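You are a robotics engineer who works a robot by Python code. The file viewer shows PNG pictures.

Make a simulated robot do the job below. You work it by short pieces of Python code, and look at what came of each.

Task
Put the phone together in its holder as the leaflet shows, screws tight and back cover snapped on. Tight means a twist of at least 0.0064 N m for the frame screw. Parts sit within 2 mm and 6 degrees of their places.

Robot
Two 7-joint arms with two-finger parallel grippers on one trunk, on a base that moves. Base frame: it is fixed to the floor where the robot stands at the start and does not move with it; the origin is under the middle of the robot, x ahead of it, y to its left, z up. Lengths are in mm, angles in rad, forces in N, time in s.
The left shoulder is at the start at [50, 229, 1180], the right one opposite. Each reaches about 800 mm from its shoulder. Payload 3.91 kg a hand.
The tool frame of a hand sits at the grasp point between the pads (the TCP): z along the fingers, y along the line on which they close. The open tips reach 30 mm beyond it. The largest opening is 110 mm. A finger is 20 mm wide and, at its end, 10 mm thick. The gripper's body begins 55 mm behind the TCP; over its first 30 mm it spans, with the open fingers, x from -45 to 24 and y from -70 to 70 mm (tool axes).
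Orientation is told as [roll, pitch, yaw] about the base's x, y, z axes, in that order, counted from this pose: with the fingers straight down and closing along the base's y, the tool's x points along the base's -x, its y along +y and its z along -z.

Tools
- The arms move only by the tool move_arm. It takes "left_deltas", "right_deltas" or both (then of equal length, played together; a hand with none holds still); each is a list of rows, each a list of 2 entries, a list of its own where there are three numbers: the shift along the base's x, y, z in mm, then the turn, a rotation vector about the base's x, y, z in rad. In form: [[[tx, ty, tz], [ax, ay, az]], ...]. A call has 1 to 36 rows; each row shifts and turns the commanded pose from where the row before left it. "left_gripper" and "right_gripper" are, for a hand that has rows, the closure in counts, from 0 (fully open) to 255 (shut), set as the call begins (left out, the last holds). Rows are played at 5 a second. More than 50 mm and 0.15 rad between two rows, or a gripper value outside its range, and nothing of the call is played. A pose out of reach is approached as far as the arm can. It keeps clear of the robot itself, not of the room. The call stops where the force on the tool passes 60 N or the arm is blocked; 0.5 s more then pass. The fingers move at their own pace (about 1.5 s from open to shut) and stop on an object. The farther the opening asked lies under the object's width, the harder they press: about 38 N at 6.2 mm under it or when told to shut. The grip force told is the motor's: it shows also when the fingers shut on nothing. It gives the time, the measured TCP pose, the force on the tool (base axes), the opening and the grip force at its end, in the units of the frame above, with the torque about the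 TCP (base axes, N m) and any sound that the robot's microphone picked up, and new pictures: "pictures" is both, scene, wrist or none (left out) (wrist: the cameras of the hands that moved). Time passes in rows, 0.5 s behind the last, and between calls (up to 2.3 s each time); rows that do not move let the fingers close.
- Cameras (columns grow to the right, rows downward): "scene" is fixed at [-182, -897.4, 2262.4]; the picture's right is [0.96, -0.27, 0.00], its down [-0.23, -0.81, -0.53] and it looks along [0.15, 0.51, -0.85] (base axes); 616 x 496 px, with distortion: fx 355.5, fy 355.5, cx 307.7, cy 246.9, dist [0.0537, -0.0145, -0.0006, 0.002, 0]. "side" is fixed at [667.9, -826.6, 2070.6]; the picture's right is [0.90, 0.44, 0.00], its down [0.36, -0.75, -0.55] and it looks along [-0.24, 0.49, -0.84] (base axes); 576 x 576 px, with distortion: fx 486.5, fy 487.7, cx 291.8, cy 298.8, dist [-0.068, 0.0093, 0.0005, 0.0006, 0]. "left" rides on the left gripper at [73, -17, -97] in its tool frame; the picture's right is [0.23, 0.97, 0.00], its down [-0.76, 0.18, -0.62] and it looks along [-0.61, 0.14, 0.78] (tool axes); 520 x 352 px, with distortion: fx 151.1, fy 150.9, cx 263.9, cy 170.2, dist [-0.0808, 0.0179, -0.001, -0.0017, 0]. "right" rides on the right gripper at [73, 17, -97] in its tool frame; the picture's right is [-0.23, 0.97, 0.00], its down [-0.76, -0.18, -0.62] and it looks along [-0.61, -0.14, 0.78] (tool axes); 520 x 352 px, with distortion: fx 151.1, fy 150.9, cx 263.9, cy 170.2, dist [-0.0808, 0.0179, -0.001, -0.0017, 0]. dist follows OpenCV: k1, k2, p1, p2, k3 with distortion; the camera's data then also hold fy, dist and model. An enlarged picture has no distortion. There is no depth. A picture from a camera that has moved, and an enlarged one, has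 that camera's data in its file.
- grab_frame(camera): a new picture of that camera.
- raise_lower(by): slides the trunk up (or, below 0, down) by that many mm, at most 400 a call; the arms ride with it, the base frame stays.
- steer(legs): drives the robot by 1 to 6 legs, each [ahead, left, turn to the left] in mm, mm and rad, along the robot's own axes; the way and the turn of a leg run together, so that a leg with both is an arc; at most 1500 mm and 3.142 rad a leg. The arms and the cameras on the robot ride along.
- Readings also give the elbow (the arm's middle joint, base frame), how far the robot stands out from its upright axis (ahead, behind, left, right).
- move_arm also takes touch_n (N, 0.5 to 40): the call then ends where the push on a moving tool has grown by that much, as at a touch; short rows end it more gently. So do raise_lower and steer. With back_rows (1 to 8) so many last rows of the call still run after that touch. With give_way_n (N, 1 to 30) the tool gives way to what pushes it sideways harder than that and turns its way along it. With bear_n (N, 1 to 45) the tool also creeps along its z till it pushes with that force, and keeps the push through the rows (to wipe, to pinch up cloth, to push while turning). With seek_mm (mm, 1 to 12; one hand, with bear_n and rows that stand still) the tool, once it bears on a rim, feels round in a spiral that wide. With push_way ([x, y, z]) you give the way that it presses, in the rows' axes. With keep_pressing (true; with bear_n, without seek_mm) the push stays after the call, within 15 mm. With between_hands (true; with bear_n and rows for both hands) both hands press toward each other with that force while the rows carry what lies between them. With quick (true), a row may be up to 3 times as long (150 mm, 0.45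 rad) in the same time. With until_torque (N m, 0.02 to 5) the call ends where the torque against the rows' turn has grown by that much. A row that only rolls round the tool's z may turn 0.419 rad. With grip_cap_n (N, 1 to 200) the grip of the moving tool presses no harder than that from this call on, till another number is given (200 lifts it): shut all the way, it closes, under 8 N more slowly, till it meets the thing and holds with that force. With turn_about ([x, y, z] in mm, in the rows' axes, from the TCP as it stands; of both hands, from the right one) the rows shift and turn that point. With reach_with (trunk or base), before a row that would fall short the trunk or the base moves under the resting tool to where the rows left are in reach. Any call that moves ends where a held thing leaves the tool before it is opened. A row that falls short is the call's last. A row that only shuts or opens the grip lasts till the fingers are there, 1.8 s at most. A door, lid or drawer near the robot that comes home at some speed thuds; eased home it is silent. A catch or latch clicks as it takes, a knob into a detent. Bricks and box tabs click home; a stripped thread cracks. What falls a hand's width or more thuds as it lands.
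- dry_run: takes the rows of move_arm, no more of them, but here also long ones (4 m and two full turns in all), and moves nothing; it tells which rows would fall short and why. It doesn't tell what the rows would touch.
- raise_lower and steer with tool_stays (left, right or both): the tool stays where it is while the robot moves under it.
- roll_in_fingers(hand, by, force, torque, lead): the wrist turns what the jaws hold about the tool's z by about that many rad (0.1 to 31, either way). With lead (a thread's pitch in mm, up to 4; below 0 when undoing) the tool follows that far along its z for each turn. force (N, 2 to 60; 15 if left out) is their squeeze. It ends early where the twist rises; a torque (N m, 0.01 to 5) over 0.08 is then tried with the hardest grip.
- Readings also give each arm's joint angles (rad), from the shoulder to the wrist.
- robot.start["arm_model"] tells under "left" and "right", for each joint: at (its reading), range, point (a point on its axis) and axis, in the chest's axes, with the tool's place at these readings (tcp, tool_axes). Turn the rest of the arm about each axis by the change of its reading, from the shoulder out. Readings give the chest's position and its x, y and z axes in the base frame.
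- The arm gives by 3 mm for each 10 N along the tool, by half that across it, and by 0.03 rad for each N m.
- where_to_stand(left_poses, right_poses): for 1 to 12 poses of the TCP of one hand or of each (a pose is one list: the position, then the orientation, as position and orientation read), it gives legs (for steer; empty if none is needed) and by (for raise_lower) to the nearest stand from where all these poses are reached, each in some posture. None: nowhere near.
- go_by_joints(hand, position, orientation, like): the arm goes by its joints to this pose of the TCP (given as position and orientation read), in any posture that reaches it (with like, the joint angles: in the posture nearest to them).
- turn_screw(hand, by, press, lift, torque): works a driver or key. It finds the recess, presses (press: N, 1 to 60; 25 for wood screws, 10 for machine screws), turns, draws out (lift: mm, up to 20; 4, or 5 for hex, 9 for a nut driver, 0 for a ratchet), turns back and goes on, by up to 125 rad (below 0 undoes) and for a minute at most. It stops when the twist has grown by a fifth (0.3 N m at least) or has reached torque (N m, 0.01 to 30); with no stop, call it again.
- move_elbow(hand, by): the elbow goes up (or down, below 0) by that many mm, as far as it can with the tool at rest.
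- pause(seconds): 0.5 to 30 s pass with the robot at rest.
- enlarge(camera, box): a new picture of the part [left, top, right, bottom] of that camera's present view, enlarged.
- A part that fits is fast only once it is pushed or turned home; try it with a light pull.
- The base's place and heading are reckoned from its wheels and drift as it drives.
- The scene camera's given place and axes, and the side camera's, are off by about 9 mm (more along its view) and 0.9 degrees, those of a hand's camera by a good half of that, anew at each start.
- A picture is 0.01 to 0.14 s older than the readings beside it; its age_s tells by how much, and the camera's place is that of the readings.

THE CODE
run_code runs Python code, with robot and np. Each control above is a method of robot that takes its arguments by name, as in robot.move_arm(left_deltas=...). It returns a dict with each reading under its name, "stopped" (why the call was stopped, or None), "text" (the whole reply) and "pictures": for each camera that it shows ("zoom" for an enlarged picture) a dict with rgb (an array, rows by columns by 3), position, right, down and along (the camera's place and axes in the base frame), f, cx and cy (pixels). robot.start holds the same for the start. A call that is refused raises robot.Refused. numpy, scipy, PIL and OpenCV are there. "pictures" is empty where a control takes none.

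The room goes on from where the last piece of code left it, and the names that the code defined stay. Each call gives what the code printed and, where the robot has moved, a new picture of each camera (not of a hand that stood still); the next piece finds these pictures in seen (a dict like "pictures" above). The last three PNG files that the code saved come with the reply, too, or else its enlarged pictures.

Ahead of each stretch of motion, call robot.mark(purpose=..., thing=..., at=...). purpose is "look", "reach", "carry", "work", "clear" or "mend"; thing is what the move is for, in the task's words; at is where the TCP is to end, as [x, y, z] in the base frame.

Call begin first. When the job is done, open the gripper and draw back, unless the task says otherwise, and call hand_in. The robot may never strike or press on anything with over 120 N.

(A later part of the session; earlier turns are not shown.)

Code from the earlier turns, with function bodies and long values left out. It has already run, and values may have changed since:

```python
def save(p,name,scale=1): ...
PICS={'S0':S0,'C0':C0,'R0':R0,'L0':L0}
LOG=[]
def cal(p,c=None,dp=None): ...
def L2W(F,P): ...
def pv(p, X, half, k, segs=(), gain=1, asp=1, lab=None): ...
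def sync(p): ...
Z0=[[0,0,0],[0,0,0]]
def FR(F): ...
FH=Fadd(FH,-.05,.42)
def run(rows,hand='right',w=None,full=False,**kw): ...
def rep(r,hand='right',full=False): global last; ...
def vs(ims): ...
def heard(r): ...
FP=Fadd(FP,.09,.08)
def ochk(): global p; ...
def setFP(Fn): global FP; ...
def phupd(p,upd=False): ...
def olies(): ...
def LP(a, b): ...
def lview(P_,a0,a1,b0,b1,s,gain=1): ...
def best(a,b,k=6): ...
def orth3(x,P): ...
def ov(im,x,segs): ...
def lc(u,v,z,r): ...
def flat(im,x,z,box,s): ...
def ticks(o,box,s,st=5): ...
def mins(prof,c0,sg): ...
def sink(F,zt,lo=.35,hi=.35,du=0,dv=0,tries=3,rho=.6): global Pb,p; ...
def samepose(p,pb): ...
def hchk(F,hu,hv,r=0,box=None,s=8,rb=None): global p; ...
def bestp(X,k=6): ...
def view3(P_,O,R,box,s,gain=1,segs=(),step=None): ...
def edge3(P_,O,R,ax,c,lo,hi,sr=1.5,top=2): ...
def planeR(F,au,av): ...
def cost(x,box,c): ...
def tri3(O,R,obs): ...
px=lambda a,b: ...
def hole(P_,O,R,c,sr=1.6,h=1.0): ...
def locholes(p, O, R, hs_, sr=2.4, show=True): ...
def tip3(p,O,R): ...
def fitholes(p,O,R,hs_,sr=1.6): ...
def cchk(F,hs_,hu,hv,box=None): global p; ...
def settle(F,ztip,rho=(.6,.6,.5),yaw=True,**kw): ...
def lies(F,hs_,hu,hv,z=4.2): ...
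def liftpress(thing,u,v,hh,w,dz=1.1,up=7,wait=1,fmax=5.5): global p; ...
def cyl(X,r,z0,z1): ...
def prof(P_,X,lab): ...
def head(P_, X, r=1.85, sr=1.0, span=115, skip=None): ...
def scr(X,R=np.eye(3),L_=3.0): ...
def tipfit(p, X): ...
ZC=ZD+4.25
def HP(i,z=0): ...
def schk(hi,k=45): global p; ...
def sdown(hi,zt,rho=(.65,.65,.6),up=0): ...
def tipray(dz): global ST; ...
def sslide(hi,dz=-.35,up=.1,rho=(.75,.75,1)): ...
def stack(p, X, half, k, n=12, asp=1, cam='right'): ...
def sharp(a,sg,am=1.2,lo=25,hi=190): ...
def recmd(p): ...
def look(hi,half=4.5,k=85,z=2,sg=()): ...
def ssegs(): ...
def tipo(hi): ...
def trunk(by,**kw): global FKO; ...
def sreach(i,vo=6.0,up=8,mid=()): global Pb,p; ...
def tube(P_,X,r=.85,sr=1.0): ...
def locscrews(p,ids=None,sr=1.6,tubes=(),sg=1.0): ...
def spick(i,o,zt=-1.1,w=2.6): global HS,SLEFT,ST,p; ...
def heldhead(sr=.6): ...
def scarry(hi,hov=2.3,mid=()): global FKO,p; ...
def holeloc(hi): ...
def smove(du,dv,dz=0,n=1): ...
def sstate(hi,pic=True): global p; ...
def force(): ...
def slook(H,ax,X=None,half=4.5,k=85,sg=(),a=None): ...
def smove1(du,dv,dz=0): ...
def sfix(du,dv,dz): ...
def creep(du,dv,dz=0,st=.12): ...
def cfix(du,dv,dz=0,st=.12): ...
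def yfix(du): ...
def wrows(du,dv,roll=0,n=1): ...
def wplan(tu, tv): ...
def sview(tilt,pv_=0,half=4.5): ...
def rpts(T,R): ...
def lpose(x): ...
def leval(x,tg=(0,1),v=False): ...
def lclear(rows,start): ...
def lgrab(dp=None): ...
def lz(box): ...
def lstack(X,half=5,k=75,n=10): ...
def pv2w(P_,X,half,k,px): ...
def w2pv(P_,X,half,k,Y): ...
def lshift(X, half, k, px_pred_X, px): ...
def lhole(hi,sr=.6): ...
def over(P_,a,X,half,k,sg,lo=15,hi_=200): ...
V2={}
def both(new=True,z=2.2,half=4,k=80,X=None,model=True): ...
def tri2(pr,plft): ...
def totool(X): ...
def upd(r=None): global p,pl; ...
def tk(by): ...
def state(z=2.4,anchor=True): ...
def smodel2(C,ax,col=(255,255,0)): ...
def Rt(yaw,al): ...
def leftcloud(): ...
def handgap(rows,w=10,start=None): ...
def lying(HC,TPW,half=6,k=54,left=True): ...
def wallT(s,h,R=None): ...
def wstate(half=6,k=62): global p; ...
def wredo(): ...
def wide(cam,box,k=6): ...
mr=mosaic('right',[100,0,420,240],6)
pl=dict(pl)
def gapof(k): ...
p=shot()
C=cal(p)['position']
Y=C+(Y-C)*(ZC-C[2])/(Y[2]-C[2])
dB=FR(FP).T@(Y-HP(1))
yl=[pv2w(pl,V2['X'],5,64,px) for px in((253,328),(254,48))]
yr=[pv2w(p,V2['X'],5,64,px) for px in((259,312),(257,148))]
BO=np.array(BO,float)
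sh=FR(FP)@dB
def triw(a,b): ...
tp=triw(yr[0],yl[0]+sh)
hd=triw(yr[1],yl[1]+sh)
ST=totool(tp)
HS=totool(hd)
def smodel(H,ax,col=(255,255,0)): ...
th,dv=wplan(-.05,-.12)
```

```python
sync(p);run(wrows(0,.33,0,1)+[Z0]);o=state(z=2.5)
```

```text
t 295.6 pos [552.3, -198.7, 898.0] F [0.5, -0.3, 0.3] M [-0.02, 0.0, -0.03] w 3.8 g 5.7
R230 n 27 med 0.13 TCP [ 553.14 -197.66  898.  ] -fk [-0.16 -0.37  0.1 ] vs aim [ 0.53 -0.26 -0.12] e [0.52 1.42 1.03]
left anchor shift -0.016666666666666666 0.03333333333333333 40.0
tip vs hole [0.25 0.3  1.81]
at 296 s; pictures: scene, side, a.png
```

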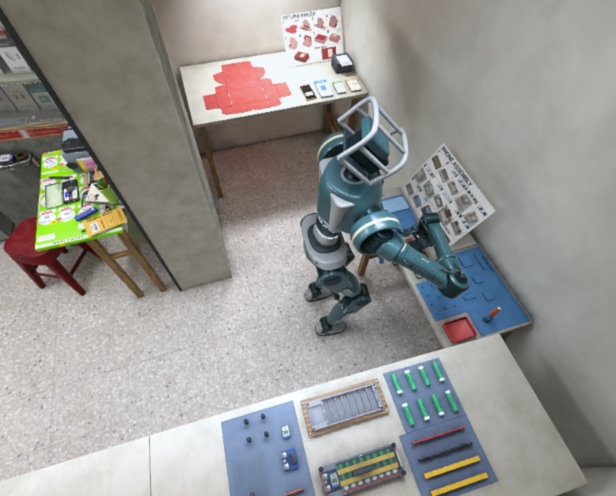

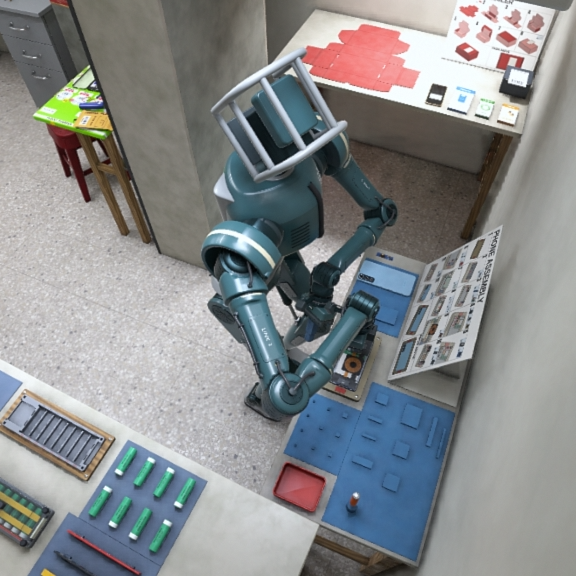

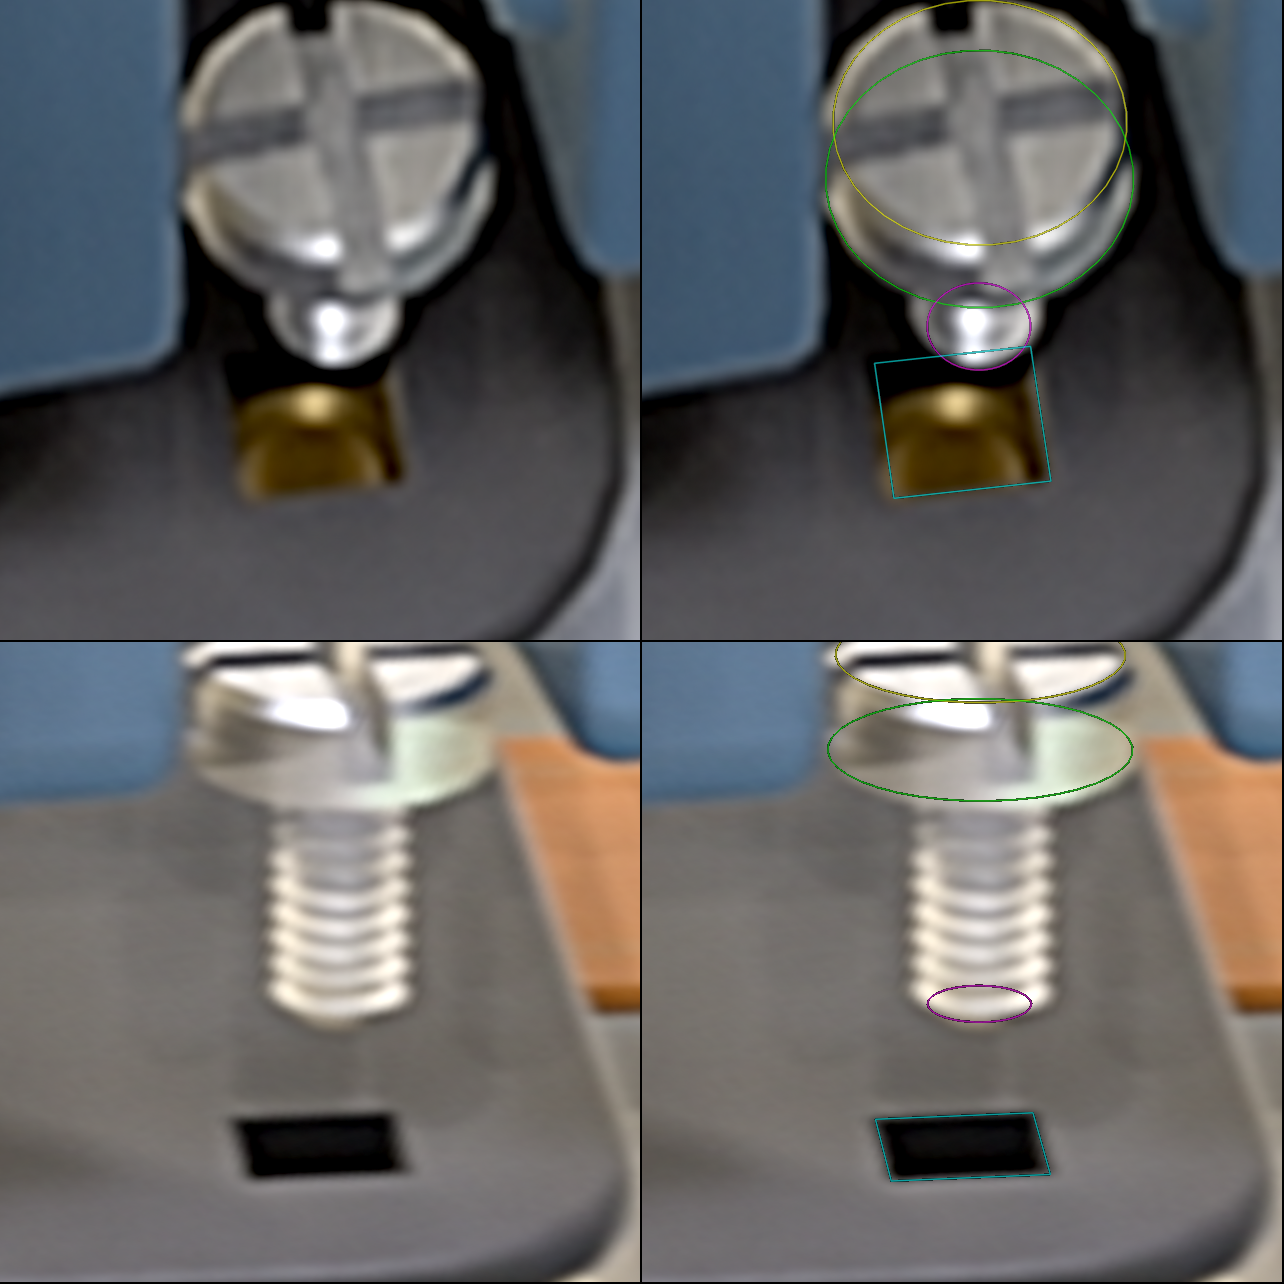

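```python
sync(p);run(wrows(0,-.2,-.036,1)+[Z0]);o=state(z=2.5)
```

```text
t 296.1 pos [552.5, -198.8, 898.1] F [-0.4, 0.3, -0.5] M [-0.04, 0.04, 0.03] w 3.8 g 6.1
R231 n 31 med 0.12 TCP [ 553.31 -197.66  898.15] -fk [-0.01  0.07  0.28] vs aim [0.34 0.   0.15] e [0.86 1.42 1.18]
left anchor shift -0.016666666666666666 0.0 41.7
tip vs hole [0.   0.47 1.95]
at 296 s; pictures: scene, side, a.png
```

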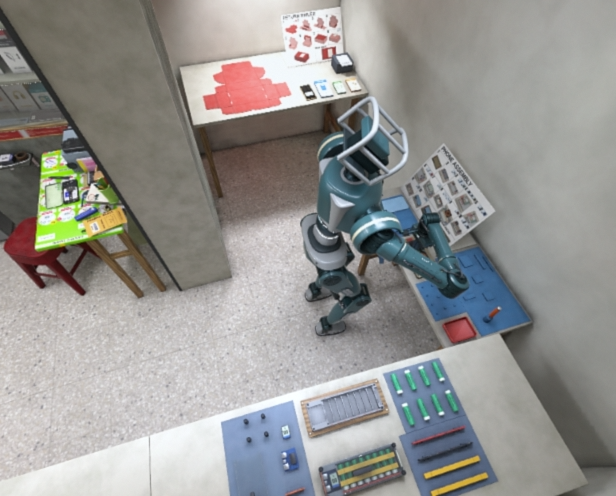

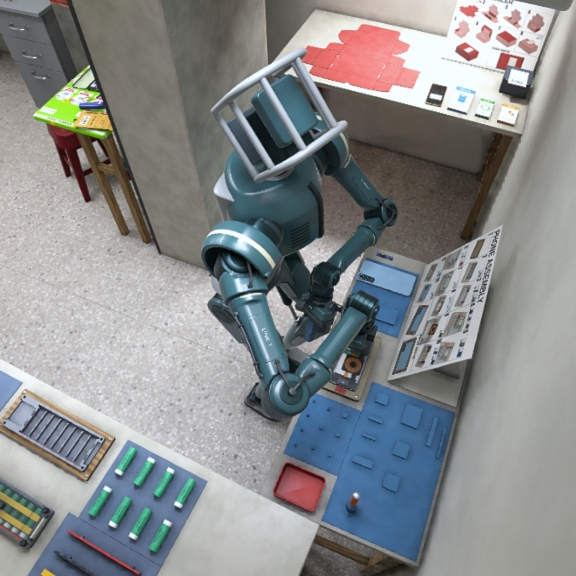

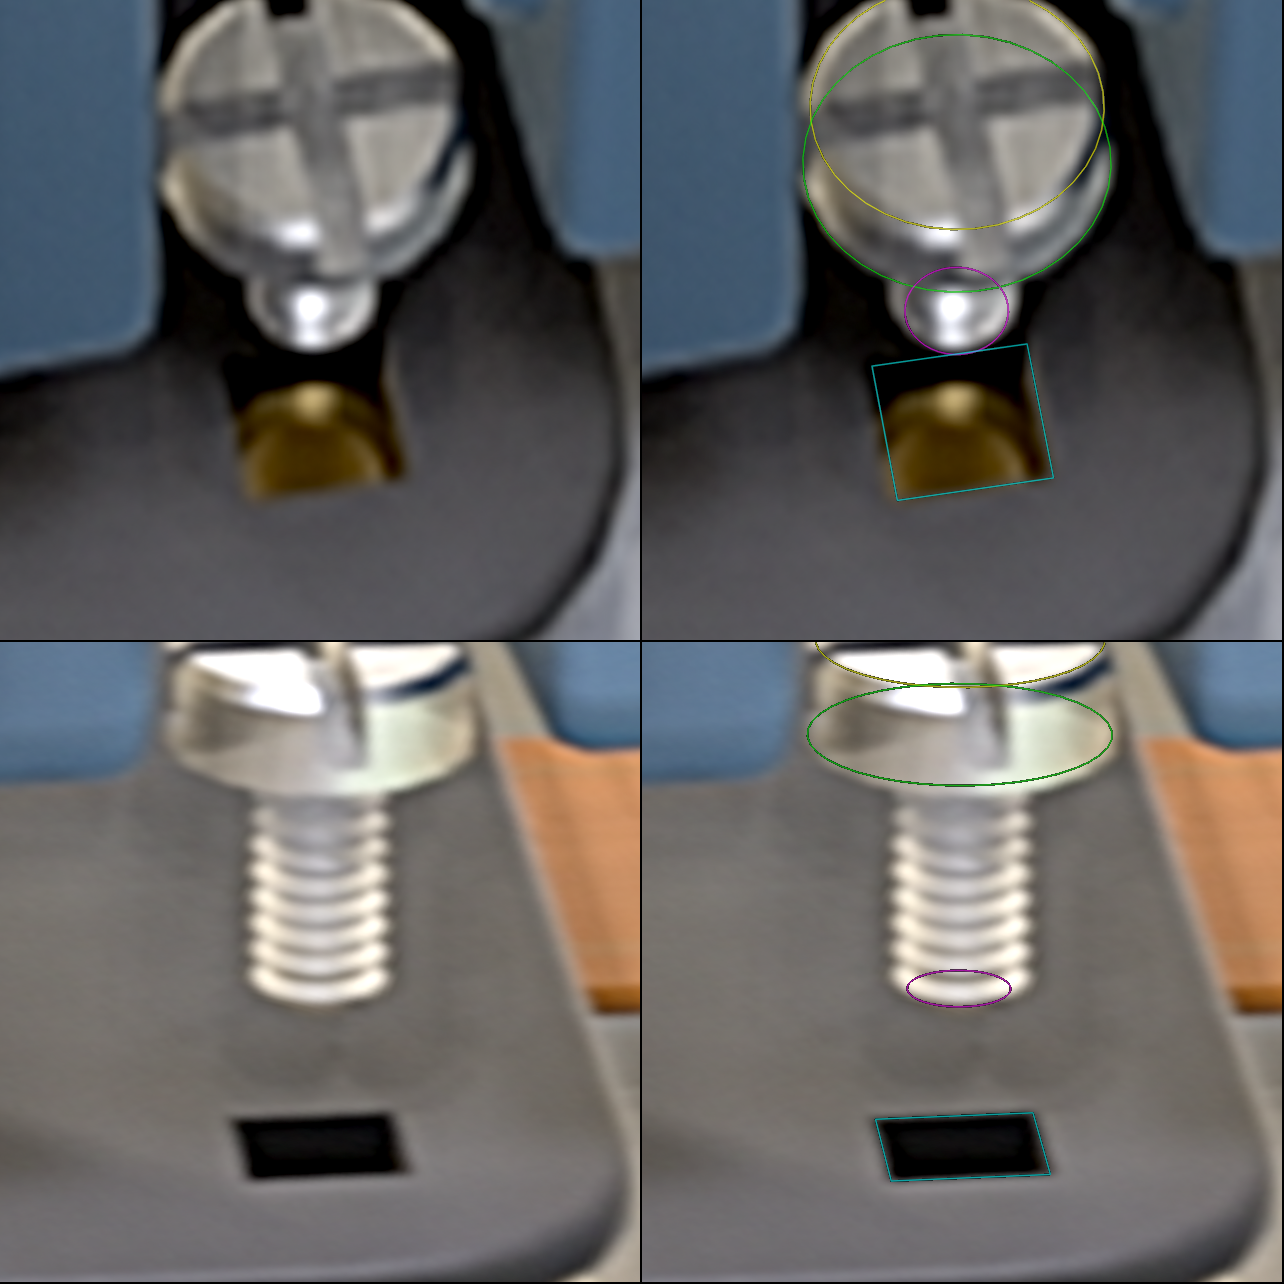

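```python
sync(p);run(wrows(0,-.3,0,1)+[Z0]);o=state(z=2.5)
```

```text
t 296.6 pos [552.4, -198.7, 898.1] F [-0.3, 0.7, 0.0] M [0.01, 0.0, -0.02] w 3.8 g 6.6
R232 n 30 med 0.13 TCP [ 553.29 -197.63  898.06] -fk [-0.02  0.06  0.05] vs aim [ 0.24  0.04 -0.09] e [1.1  1.46 1.09]
left anchor shift 0.016666666666666666 -0.016666666666666666 41.9
tip vs hole [-0.03  0.46  1.87]
at 297 s; pictures: scene, side, a.png
```

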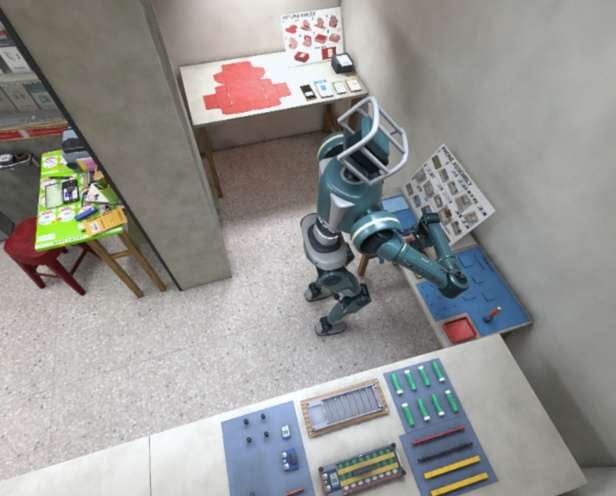

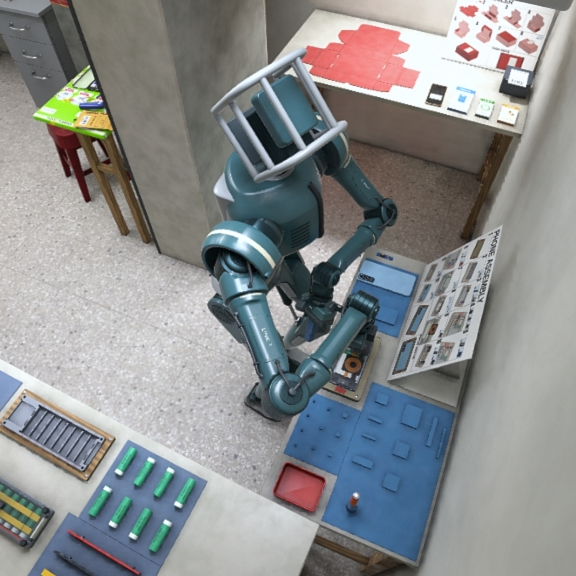

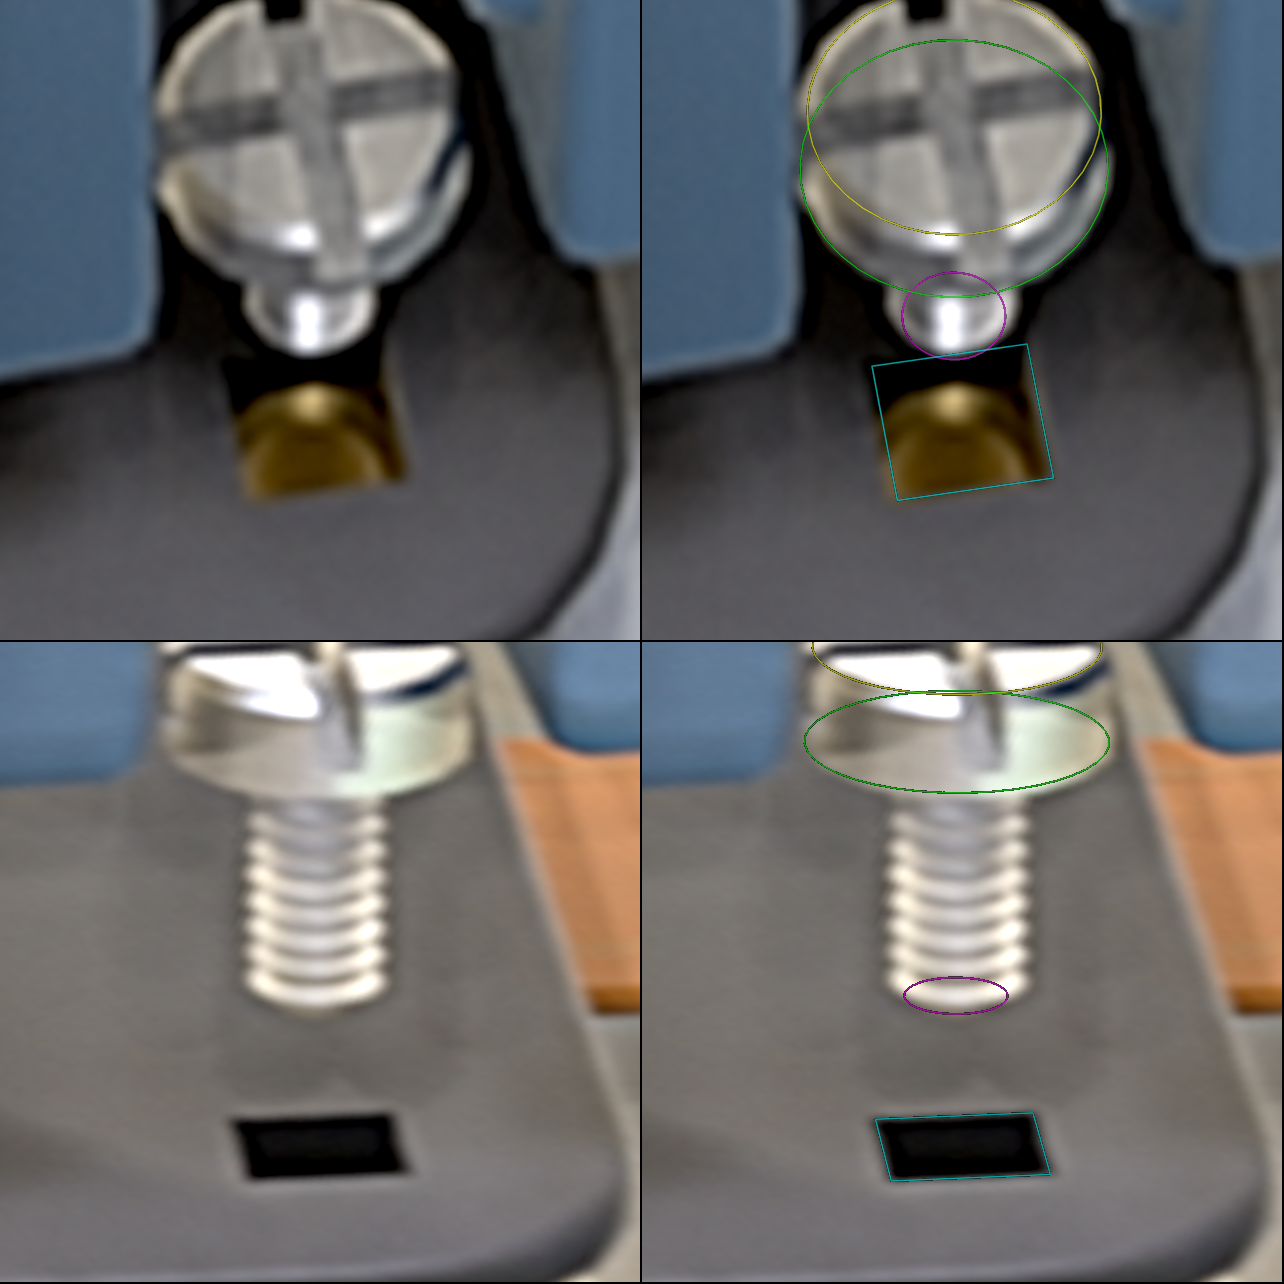

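```python
sync(p);run(wrows(0,-.24,0,3)+[Z0]);o=state(z=2.5)
```

```text
t 297.5 pos [552.4, -198.7, 898.1] F [0.3, 0.6, -0.2] M [-0.03, 0.01, -0.01] w 3.8 g 6.2
R233 n 28 med 0.15 TCP [ 553.27 -197.6   898.23] -fk [-0.03  0.06  0.19] vs aim [0.18 0.04 0.17] e [1.28 1.5  1.26]
left anchor shift 0.016666666666666666 0.0 41.5
tip vs hole [-0.04  0.45  2.03]
at 298 s; pictures: scene, side, a.png
```

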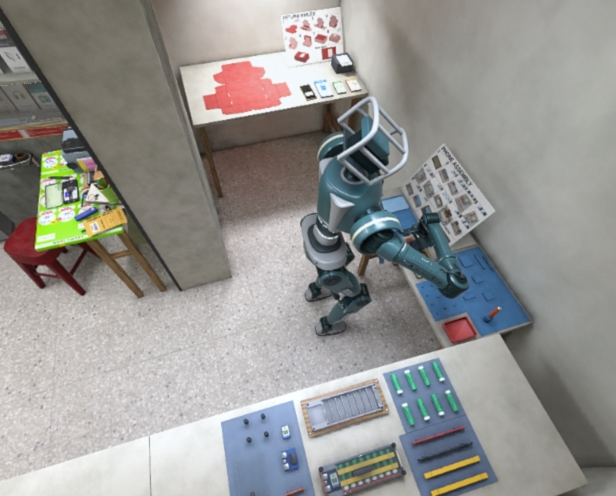

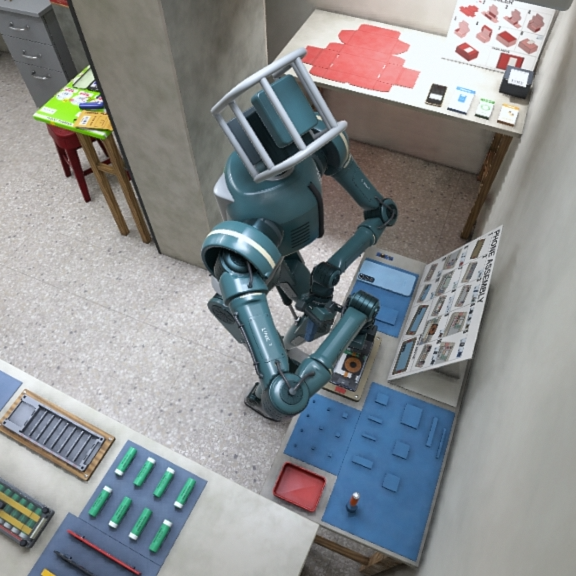

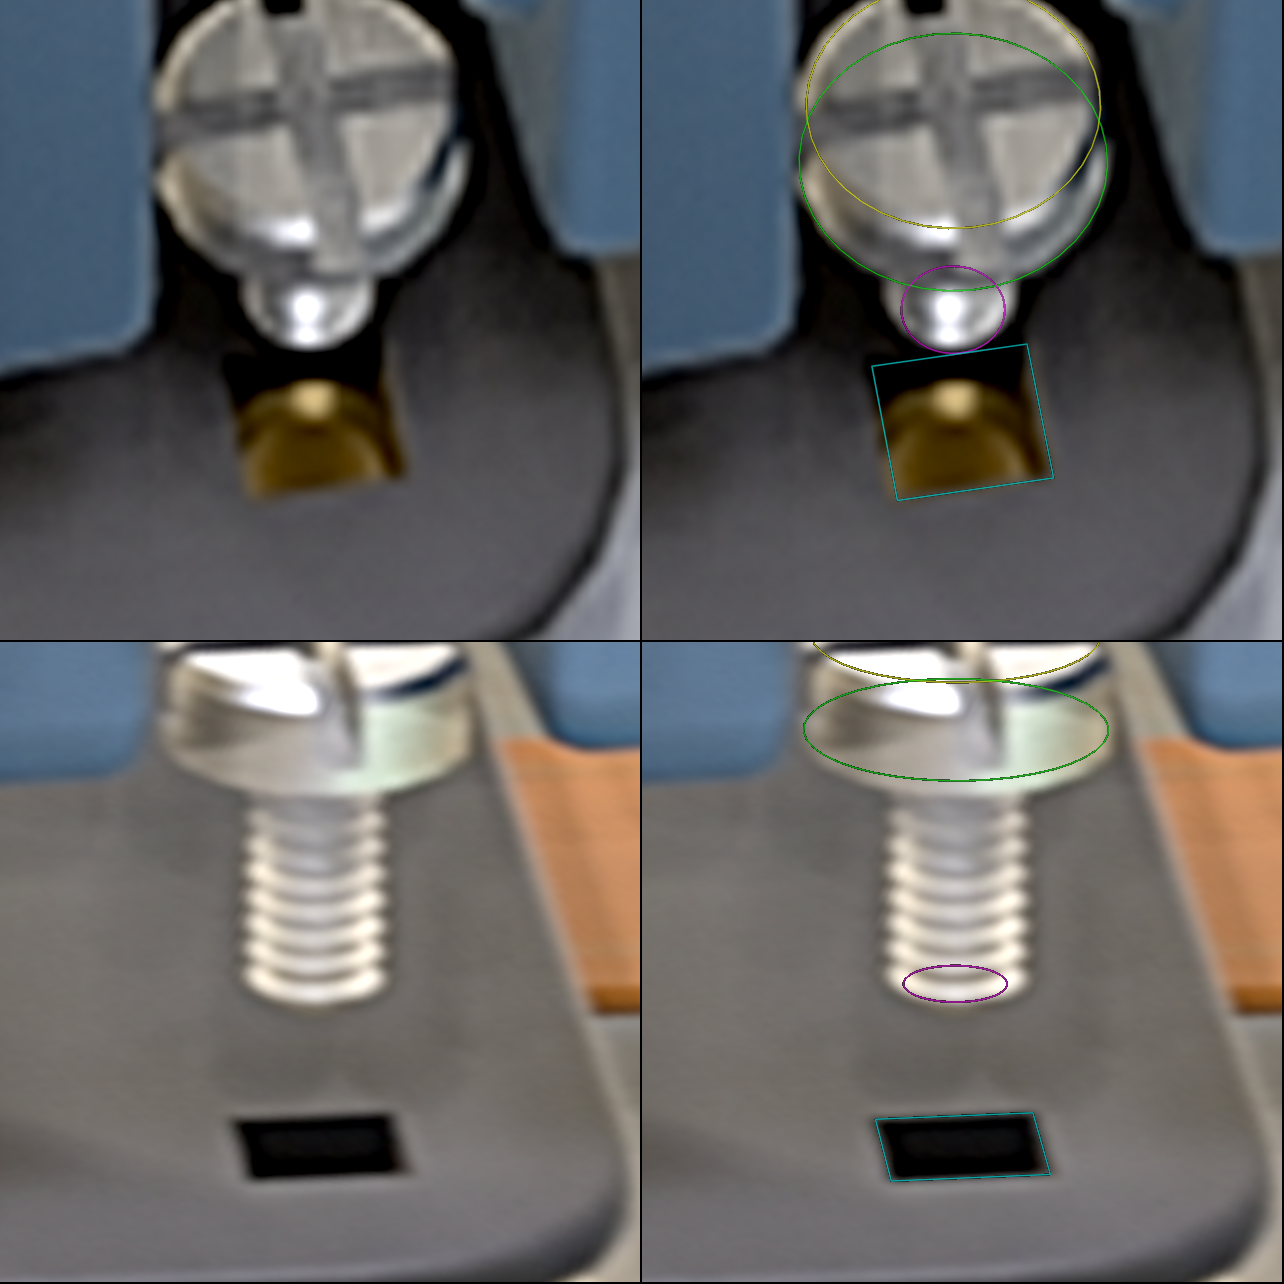

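```python
sync(p);run(wrows(0,-.3,0,3)+[Z0]);o=state(z=2.5)
with np.printoptions(precision=4,suppress=True):
    for l in LOG[-8:]: print(l['time_s'],np.array(l['right_joint angles']))
```

```text
t 298.4 pos [550.1, -199.2, 897.6] F [0.0, 0.4, -0.2] M [-0.02, 0.02, 0.0] w 3.8 g 6.4
R234 n 28 med 0.20 TCP [ 552.03 -198.34  898.25] -fk [0.61 0.22 0.56] vs aim [-0.98 -0.72  0.03] e [0.3  0.78 1.28]
left anchor shift -0.016666666666666666 -0.016666666666666666 39.1
tip vs hole [ 0.61 -0.89  2.07]
293.8 [ 1.218  0.792 -1.571  2.194 -1.92   1.51  -1.766]
294.6 [ 1.229  0.794 -1.583  2.197 -1.918  1.501 -1.906]
295.2 [ 1.225  0.794 -1.578  2.197 -1.92   1.504 -1.857]
295.6 [ 1.225  0.794 -1.576  2.194 -1.918  1.503 -1.861]
296.1 [ 1.222  0.794 -1.573  2.194 -1.92   1.506 -1.826]
296.6 [ 1.222  0.794 -1.573  2.194 -1.92   1.506 -1.826]
297.5 [ 1.222  0.794 -1.573  2.194 -1.92   1.506 -1.826]
298.4 [ 1.22   0.798 -1.574  2.199 -1.92   1.506 -1.824]
at 298 s; pictures: scene, side, a.png
```

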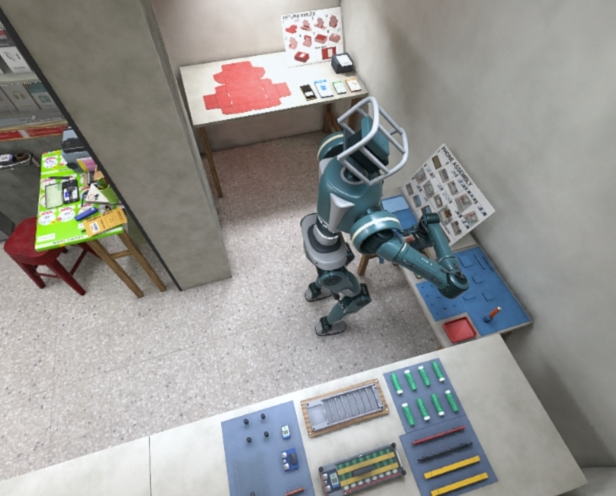

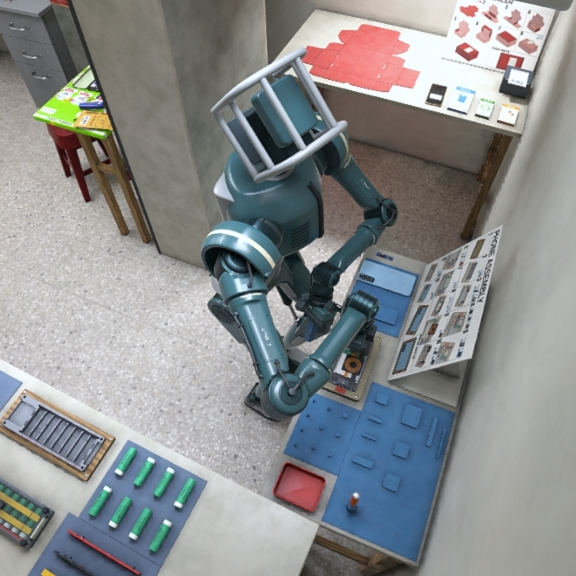

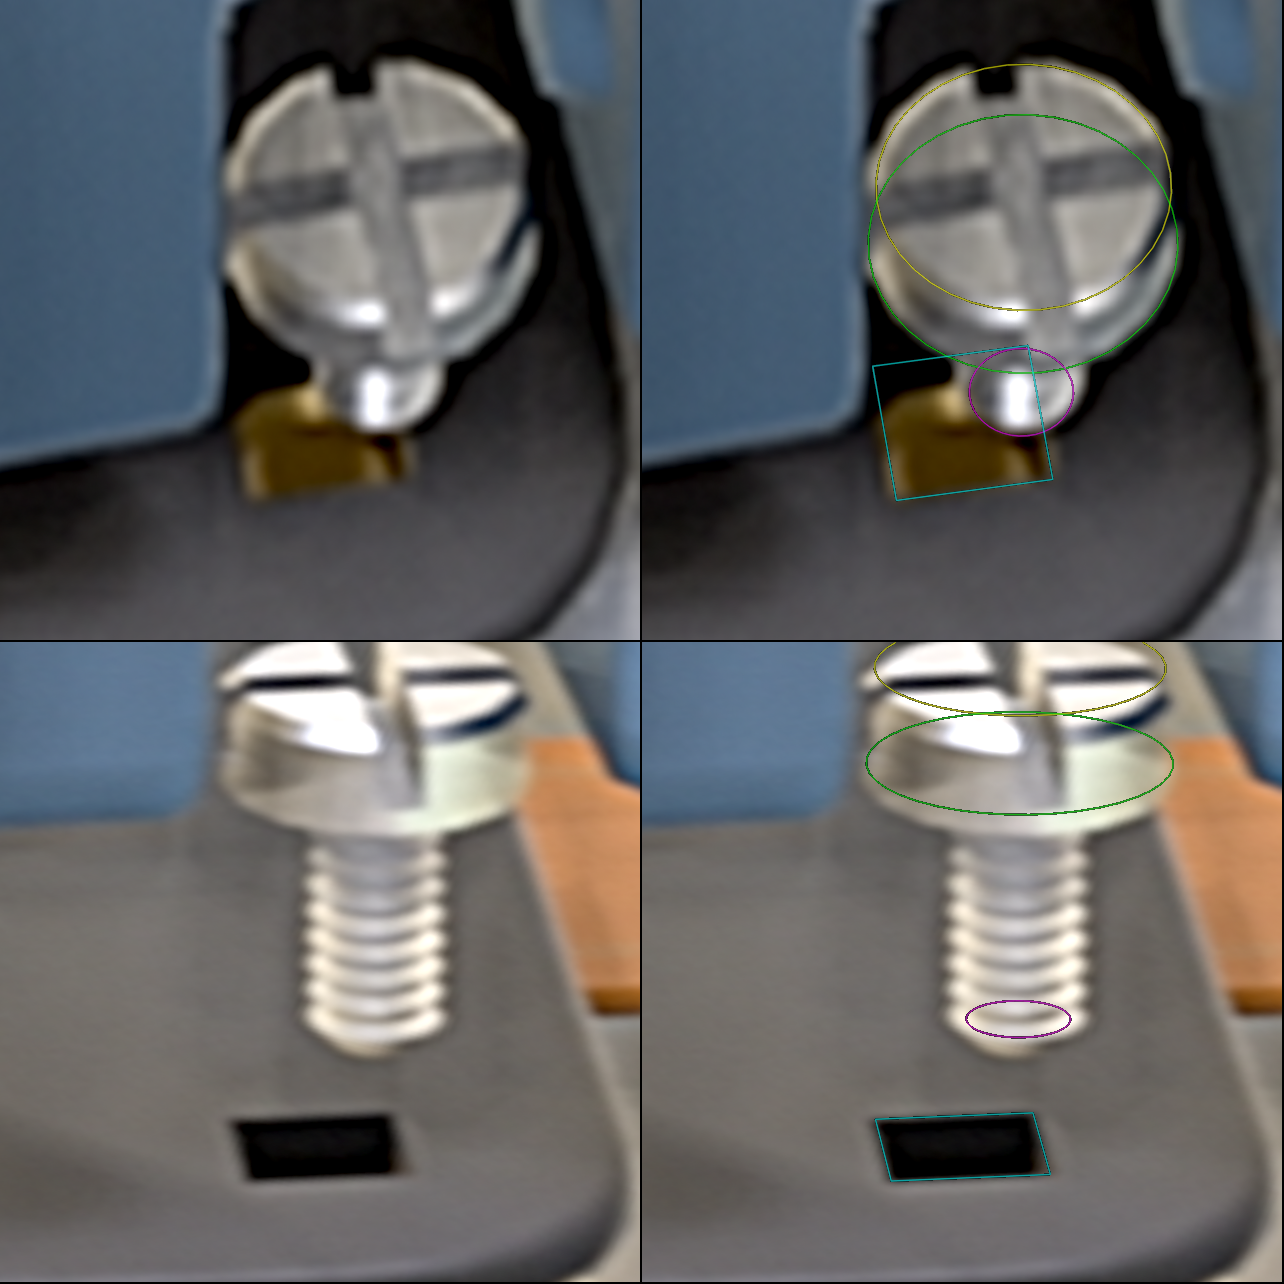

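```python
smove1(-.5,.78,-.3);o=state(z=2.5)
```

```text
t 298.9 pos [552.4, -198.4, 897.4] F [1.0, 0.7, -1.0] M [-0.02, -0.03, 0.0] w 3.8 g 6.9
R235 n 27 med 0.15 TCP [ 553.1  -197.72  898.08] -fk [-0.49 -0.2  -0.33] vs aim [0.31 0.08 0.12] e [0.61 0.86 1.41]
left anchor shift -0.016666666666666666 0.016666666666666666 40.0
tip vs hole [0.06 0.26 1.89]
at 299 s; pictures: scene, side, a.png
```

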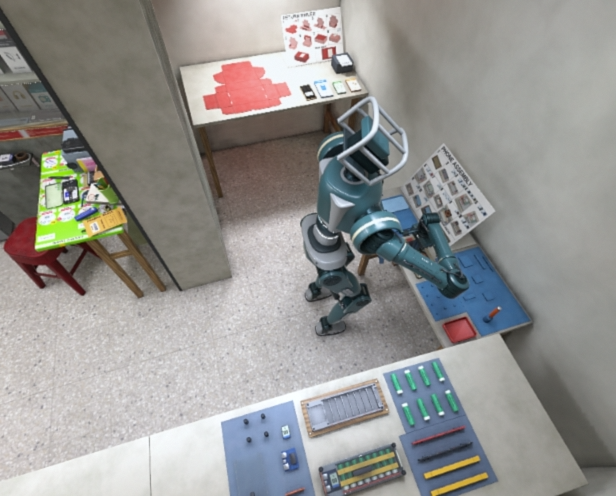

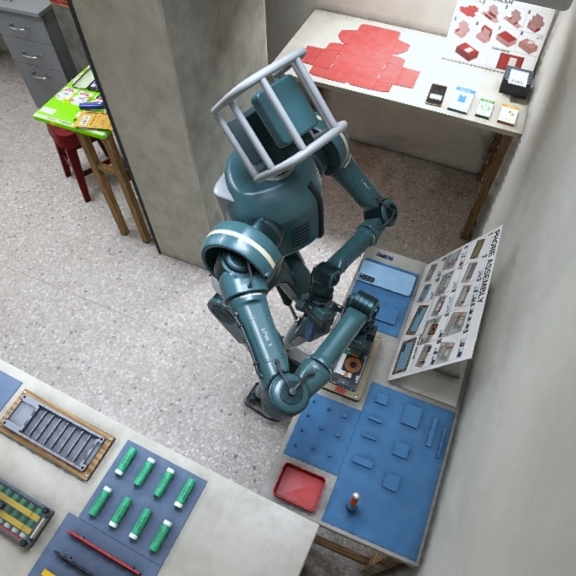

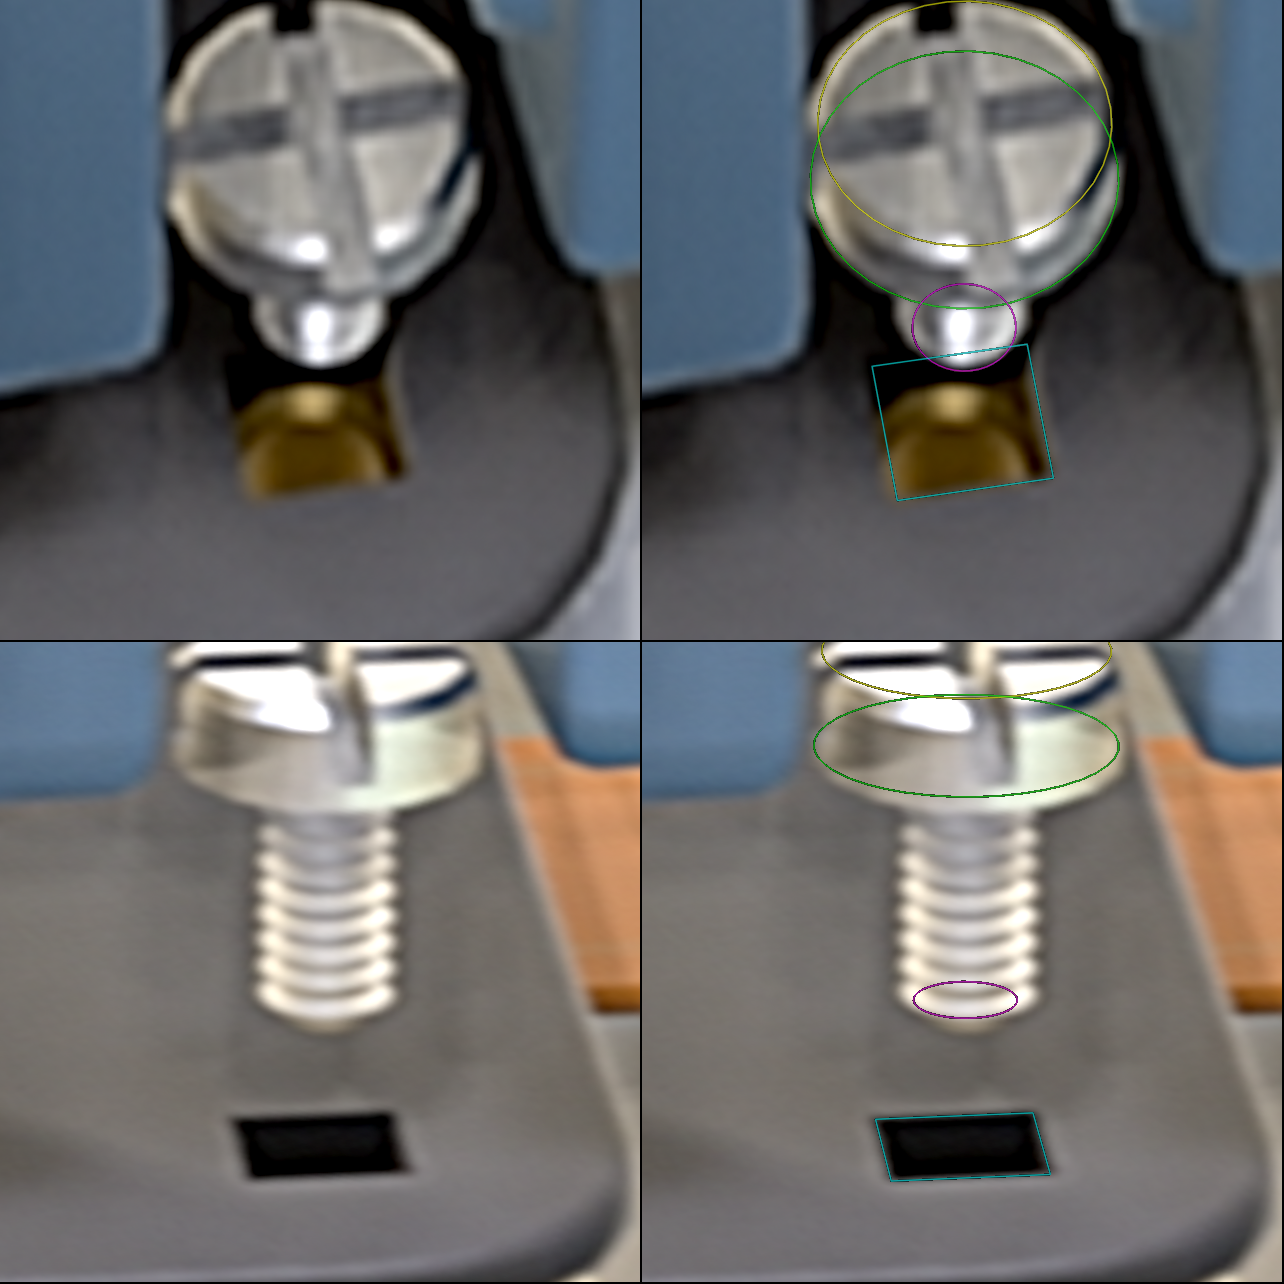

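```python
r=tk(-2.9);print(heard(r));o=state(z=1.5,anchor=False)
```

```text
t 299.7 pos [552.6, -197.9, 895.3] F [-0.6, -0.2, 0.5] M [0.0, 0.01, 0.0] w 2.1 g 0.0
[]
R236 n 28 med 0.12 TCP [ 553.54 -197.53  895.19] -fk [ 0.87  0.07 -1.11] vs aim [0.75 0.27 0.14] e [1.05 1.05 1.42]
tip vs hole [-0.14  0.64 -0.98]
at 300 s; pictures: scene, side, a.png
```

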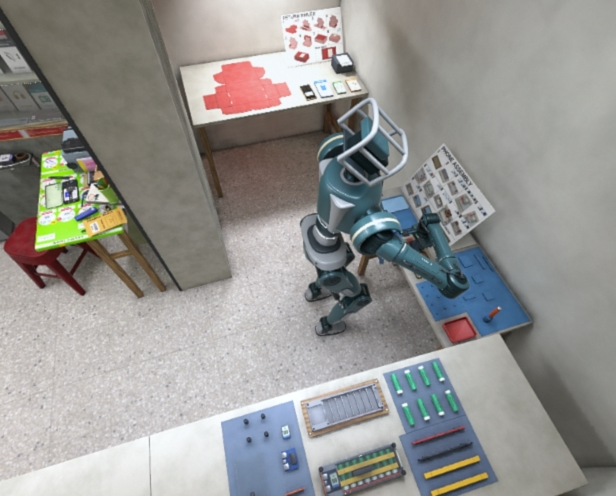

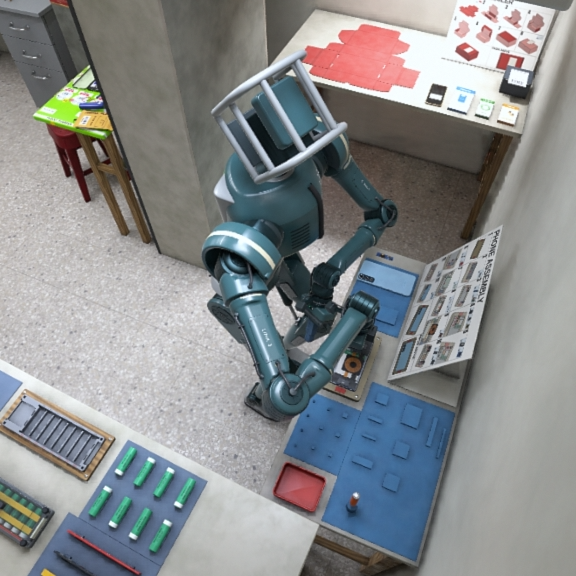

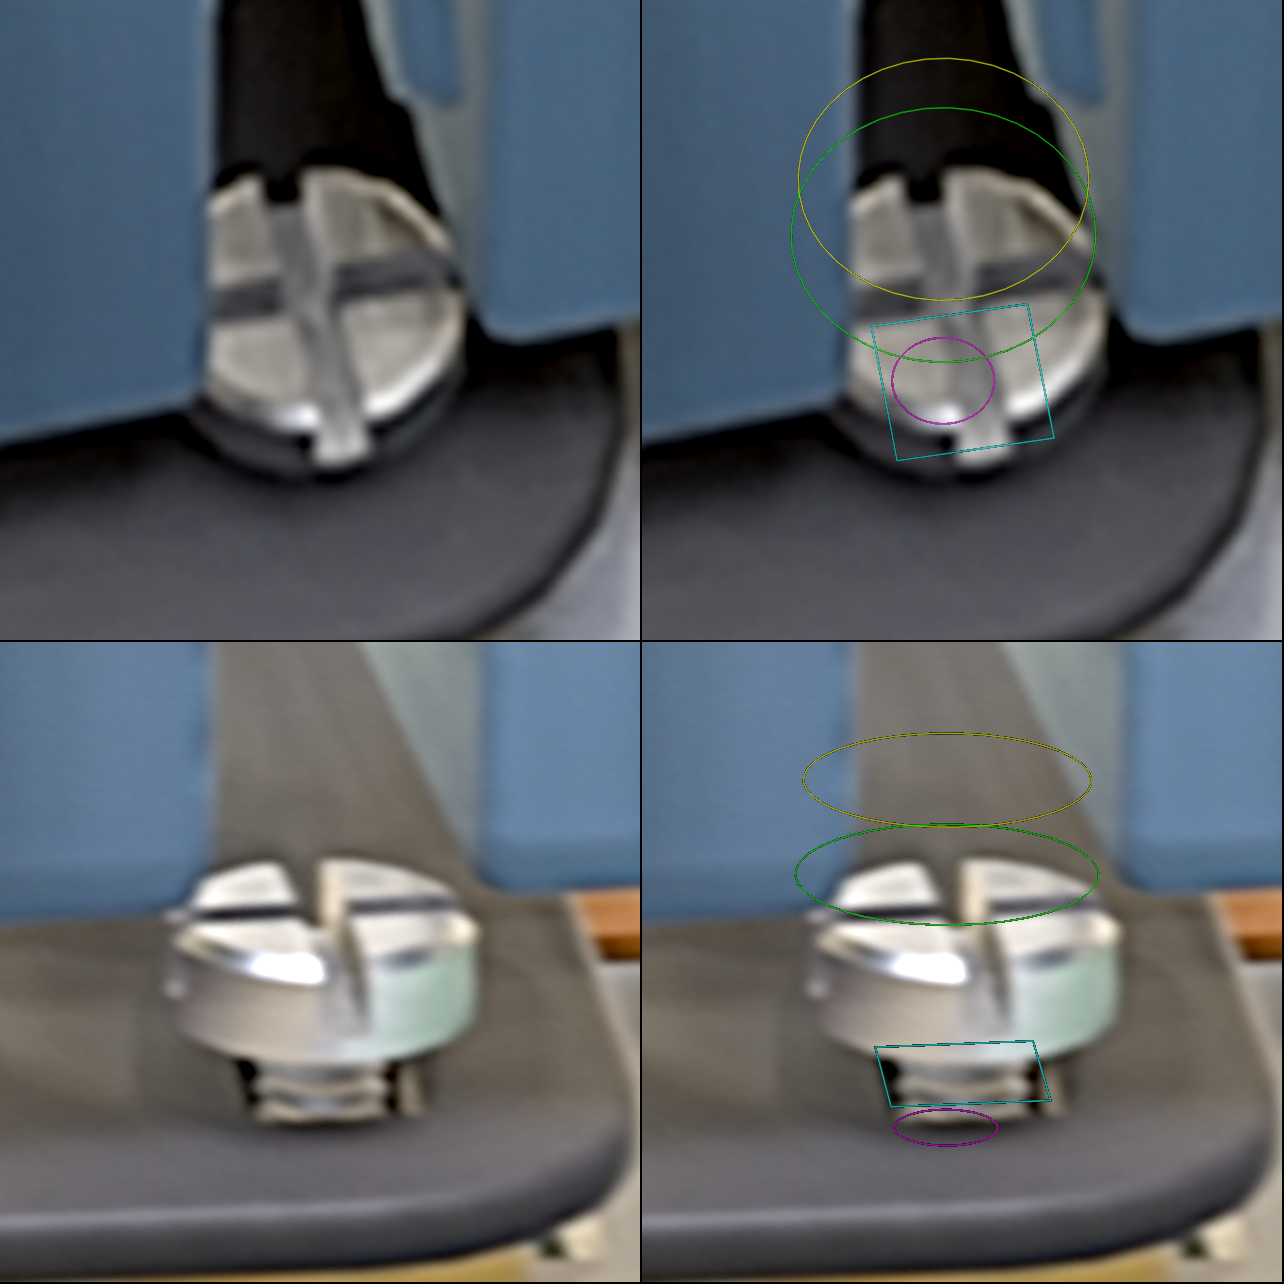

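```python
tri2((318,292),(322,273))
ZT=840.2
def lyingpose(u,v,az,zf,beta=16,F=FH):
    # head centre at (u,v), tip toward azimuth az (deg from +u toward +v), tipped down by beta on floor zf
    b=np.radians(beta);a=np.radians(az);ax=FR(F)@[np.cos(a)*np.cos(b),np.sin(a)*np.cos(b),-np.sin(b)];return L2W(F,[u,v,zf+1.9*np.cos(b)+.68*np.sin(b)])[0],ax
C2,A2=lyingpose(-121.1,17.9,184,ZT)
def ov(P_,C,ax,half=5,k=50):
    X=C+1.8*ax;return over(P_,pv(P_,X,half,k).astype(np.float32),X,half,k,smodel2(C,ax),20,170)
q222=dict(mr,cam='right',Tp=PICS['R222']['Tp'],TR=PICS['R222']['TR'],dp=PICS['R222']['dp'])
X=C2+1.8*A2;a=stack(p,X,5,50,8)
C0,A0=HP(3,1.62),FR(FP)@[1,0,0];X0=C0+1.8*A0;b=stack(p,X0,5,50,8)
save(vs([ov(q222,C2,A2),over(p,a,X,5,50,smodel2(C2,A2),20,170),over(p,b,X0,5,50,smodel2(C0,A0),20,170)]),'a.png')
print(last['left_joint angles'],last['trunk travel left (down, up)'])
```

```text
vs hole [0.01 0.04 2.11] miss 0.02
[0.719, 0.208, -1.691, 2.012, -2.581, 1.159, -0.332] [-408.0, 95.0]
at 300 s; pictures: a.png
```

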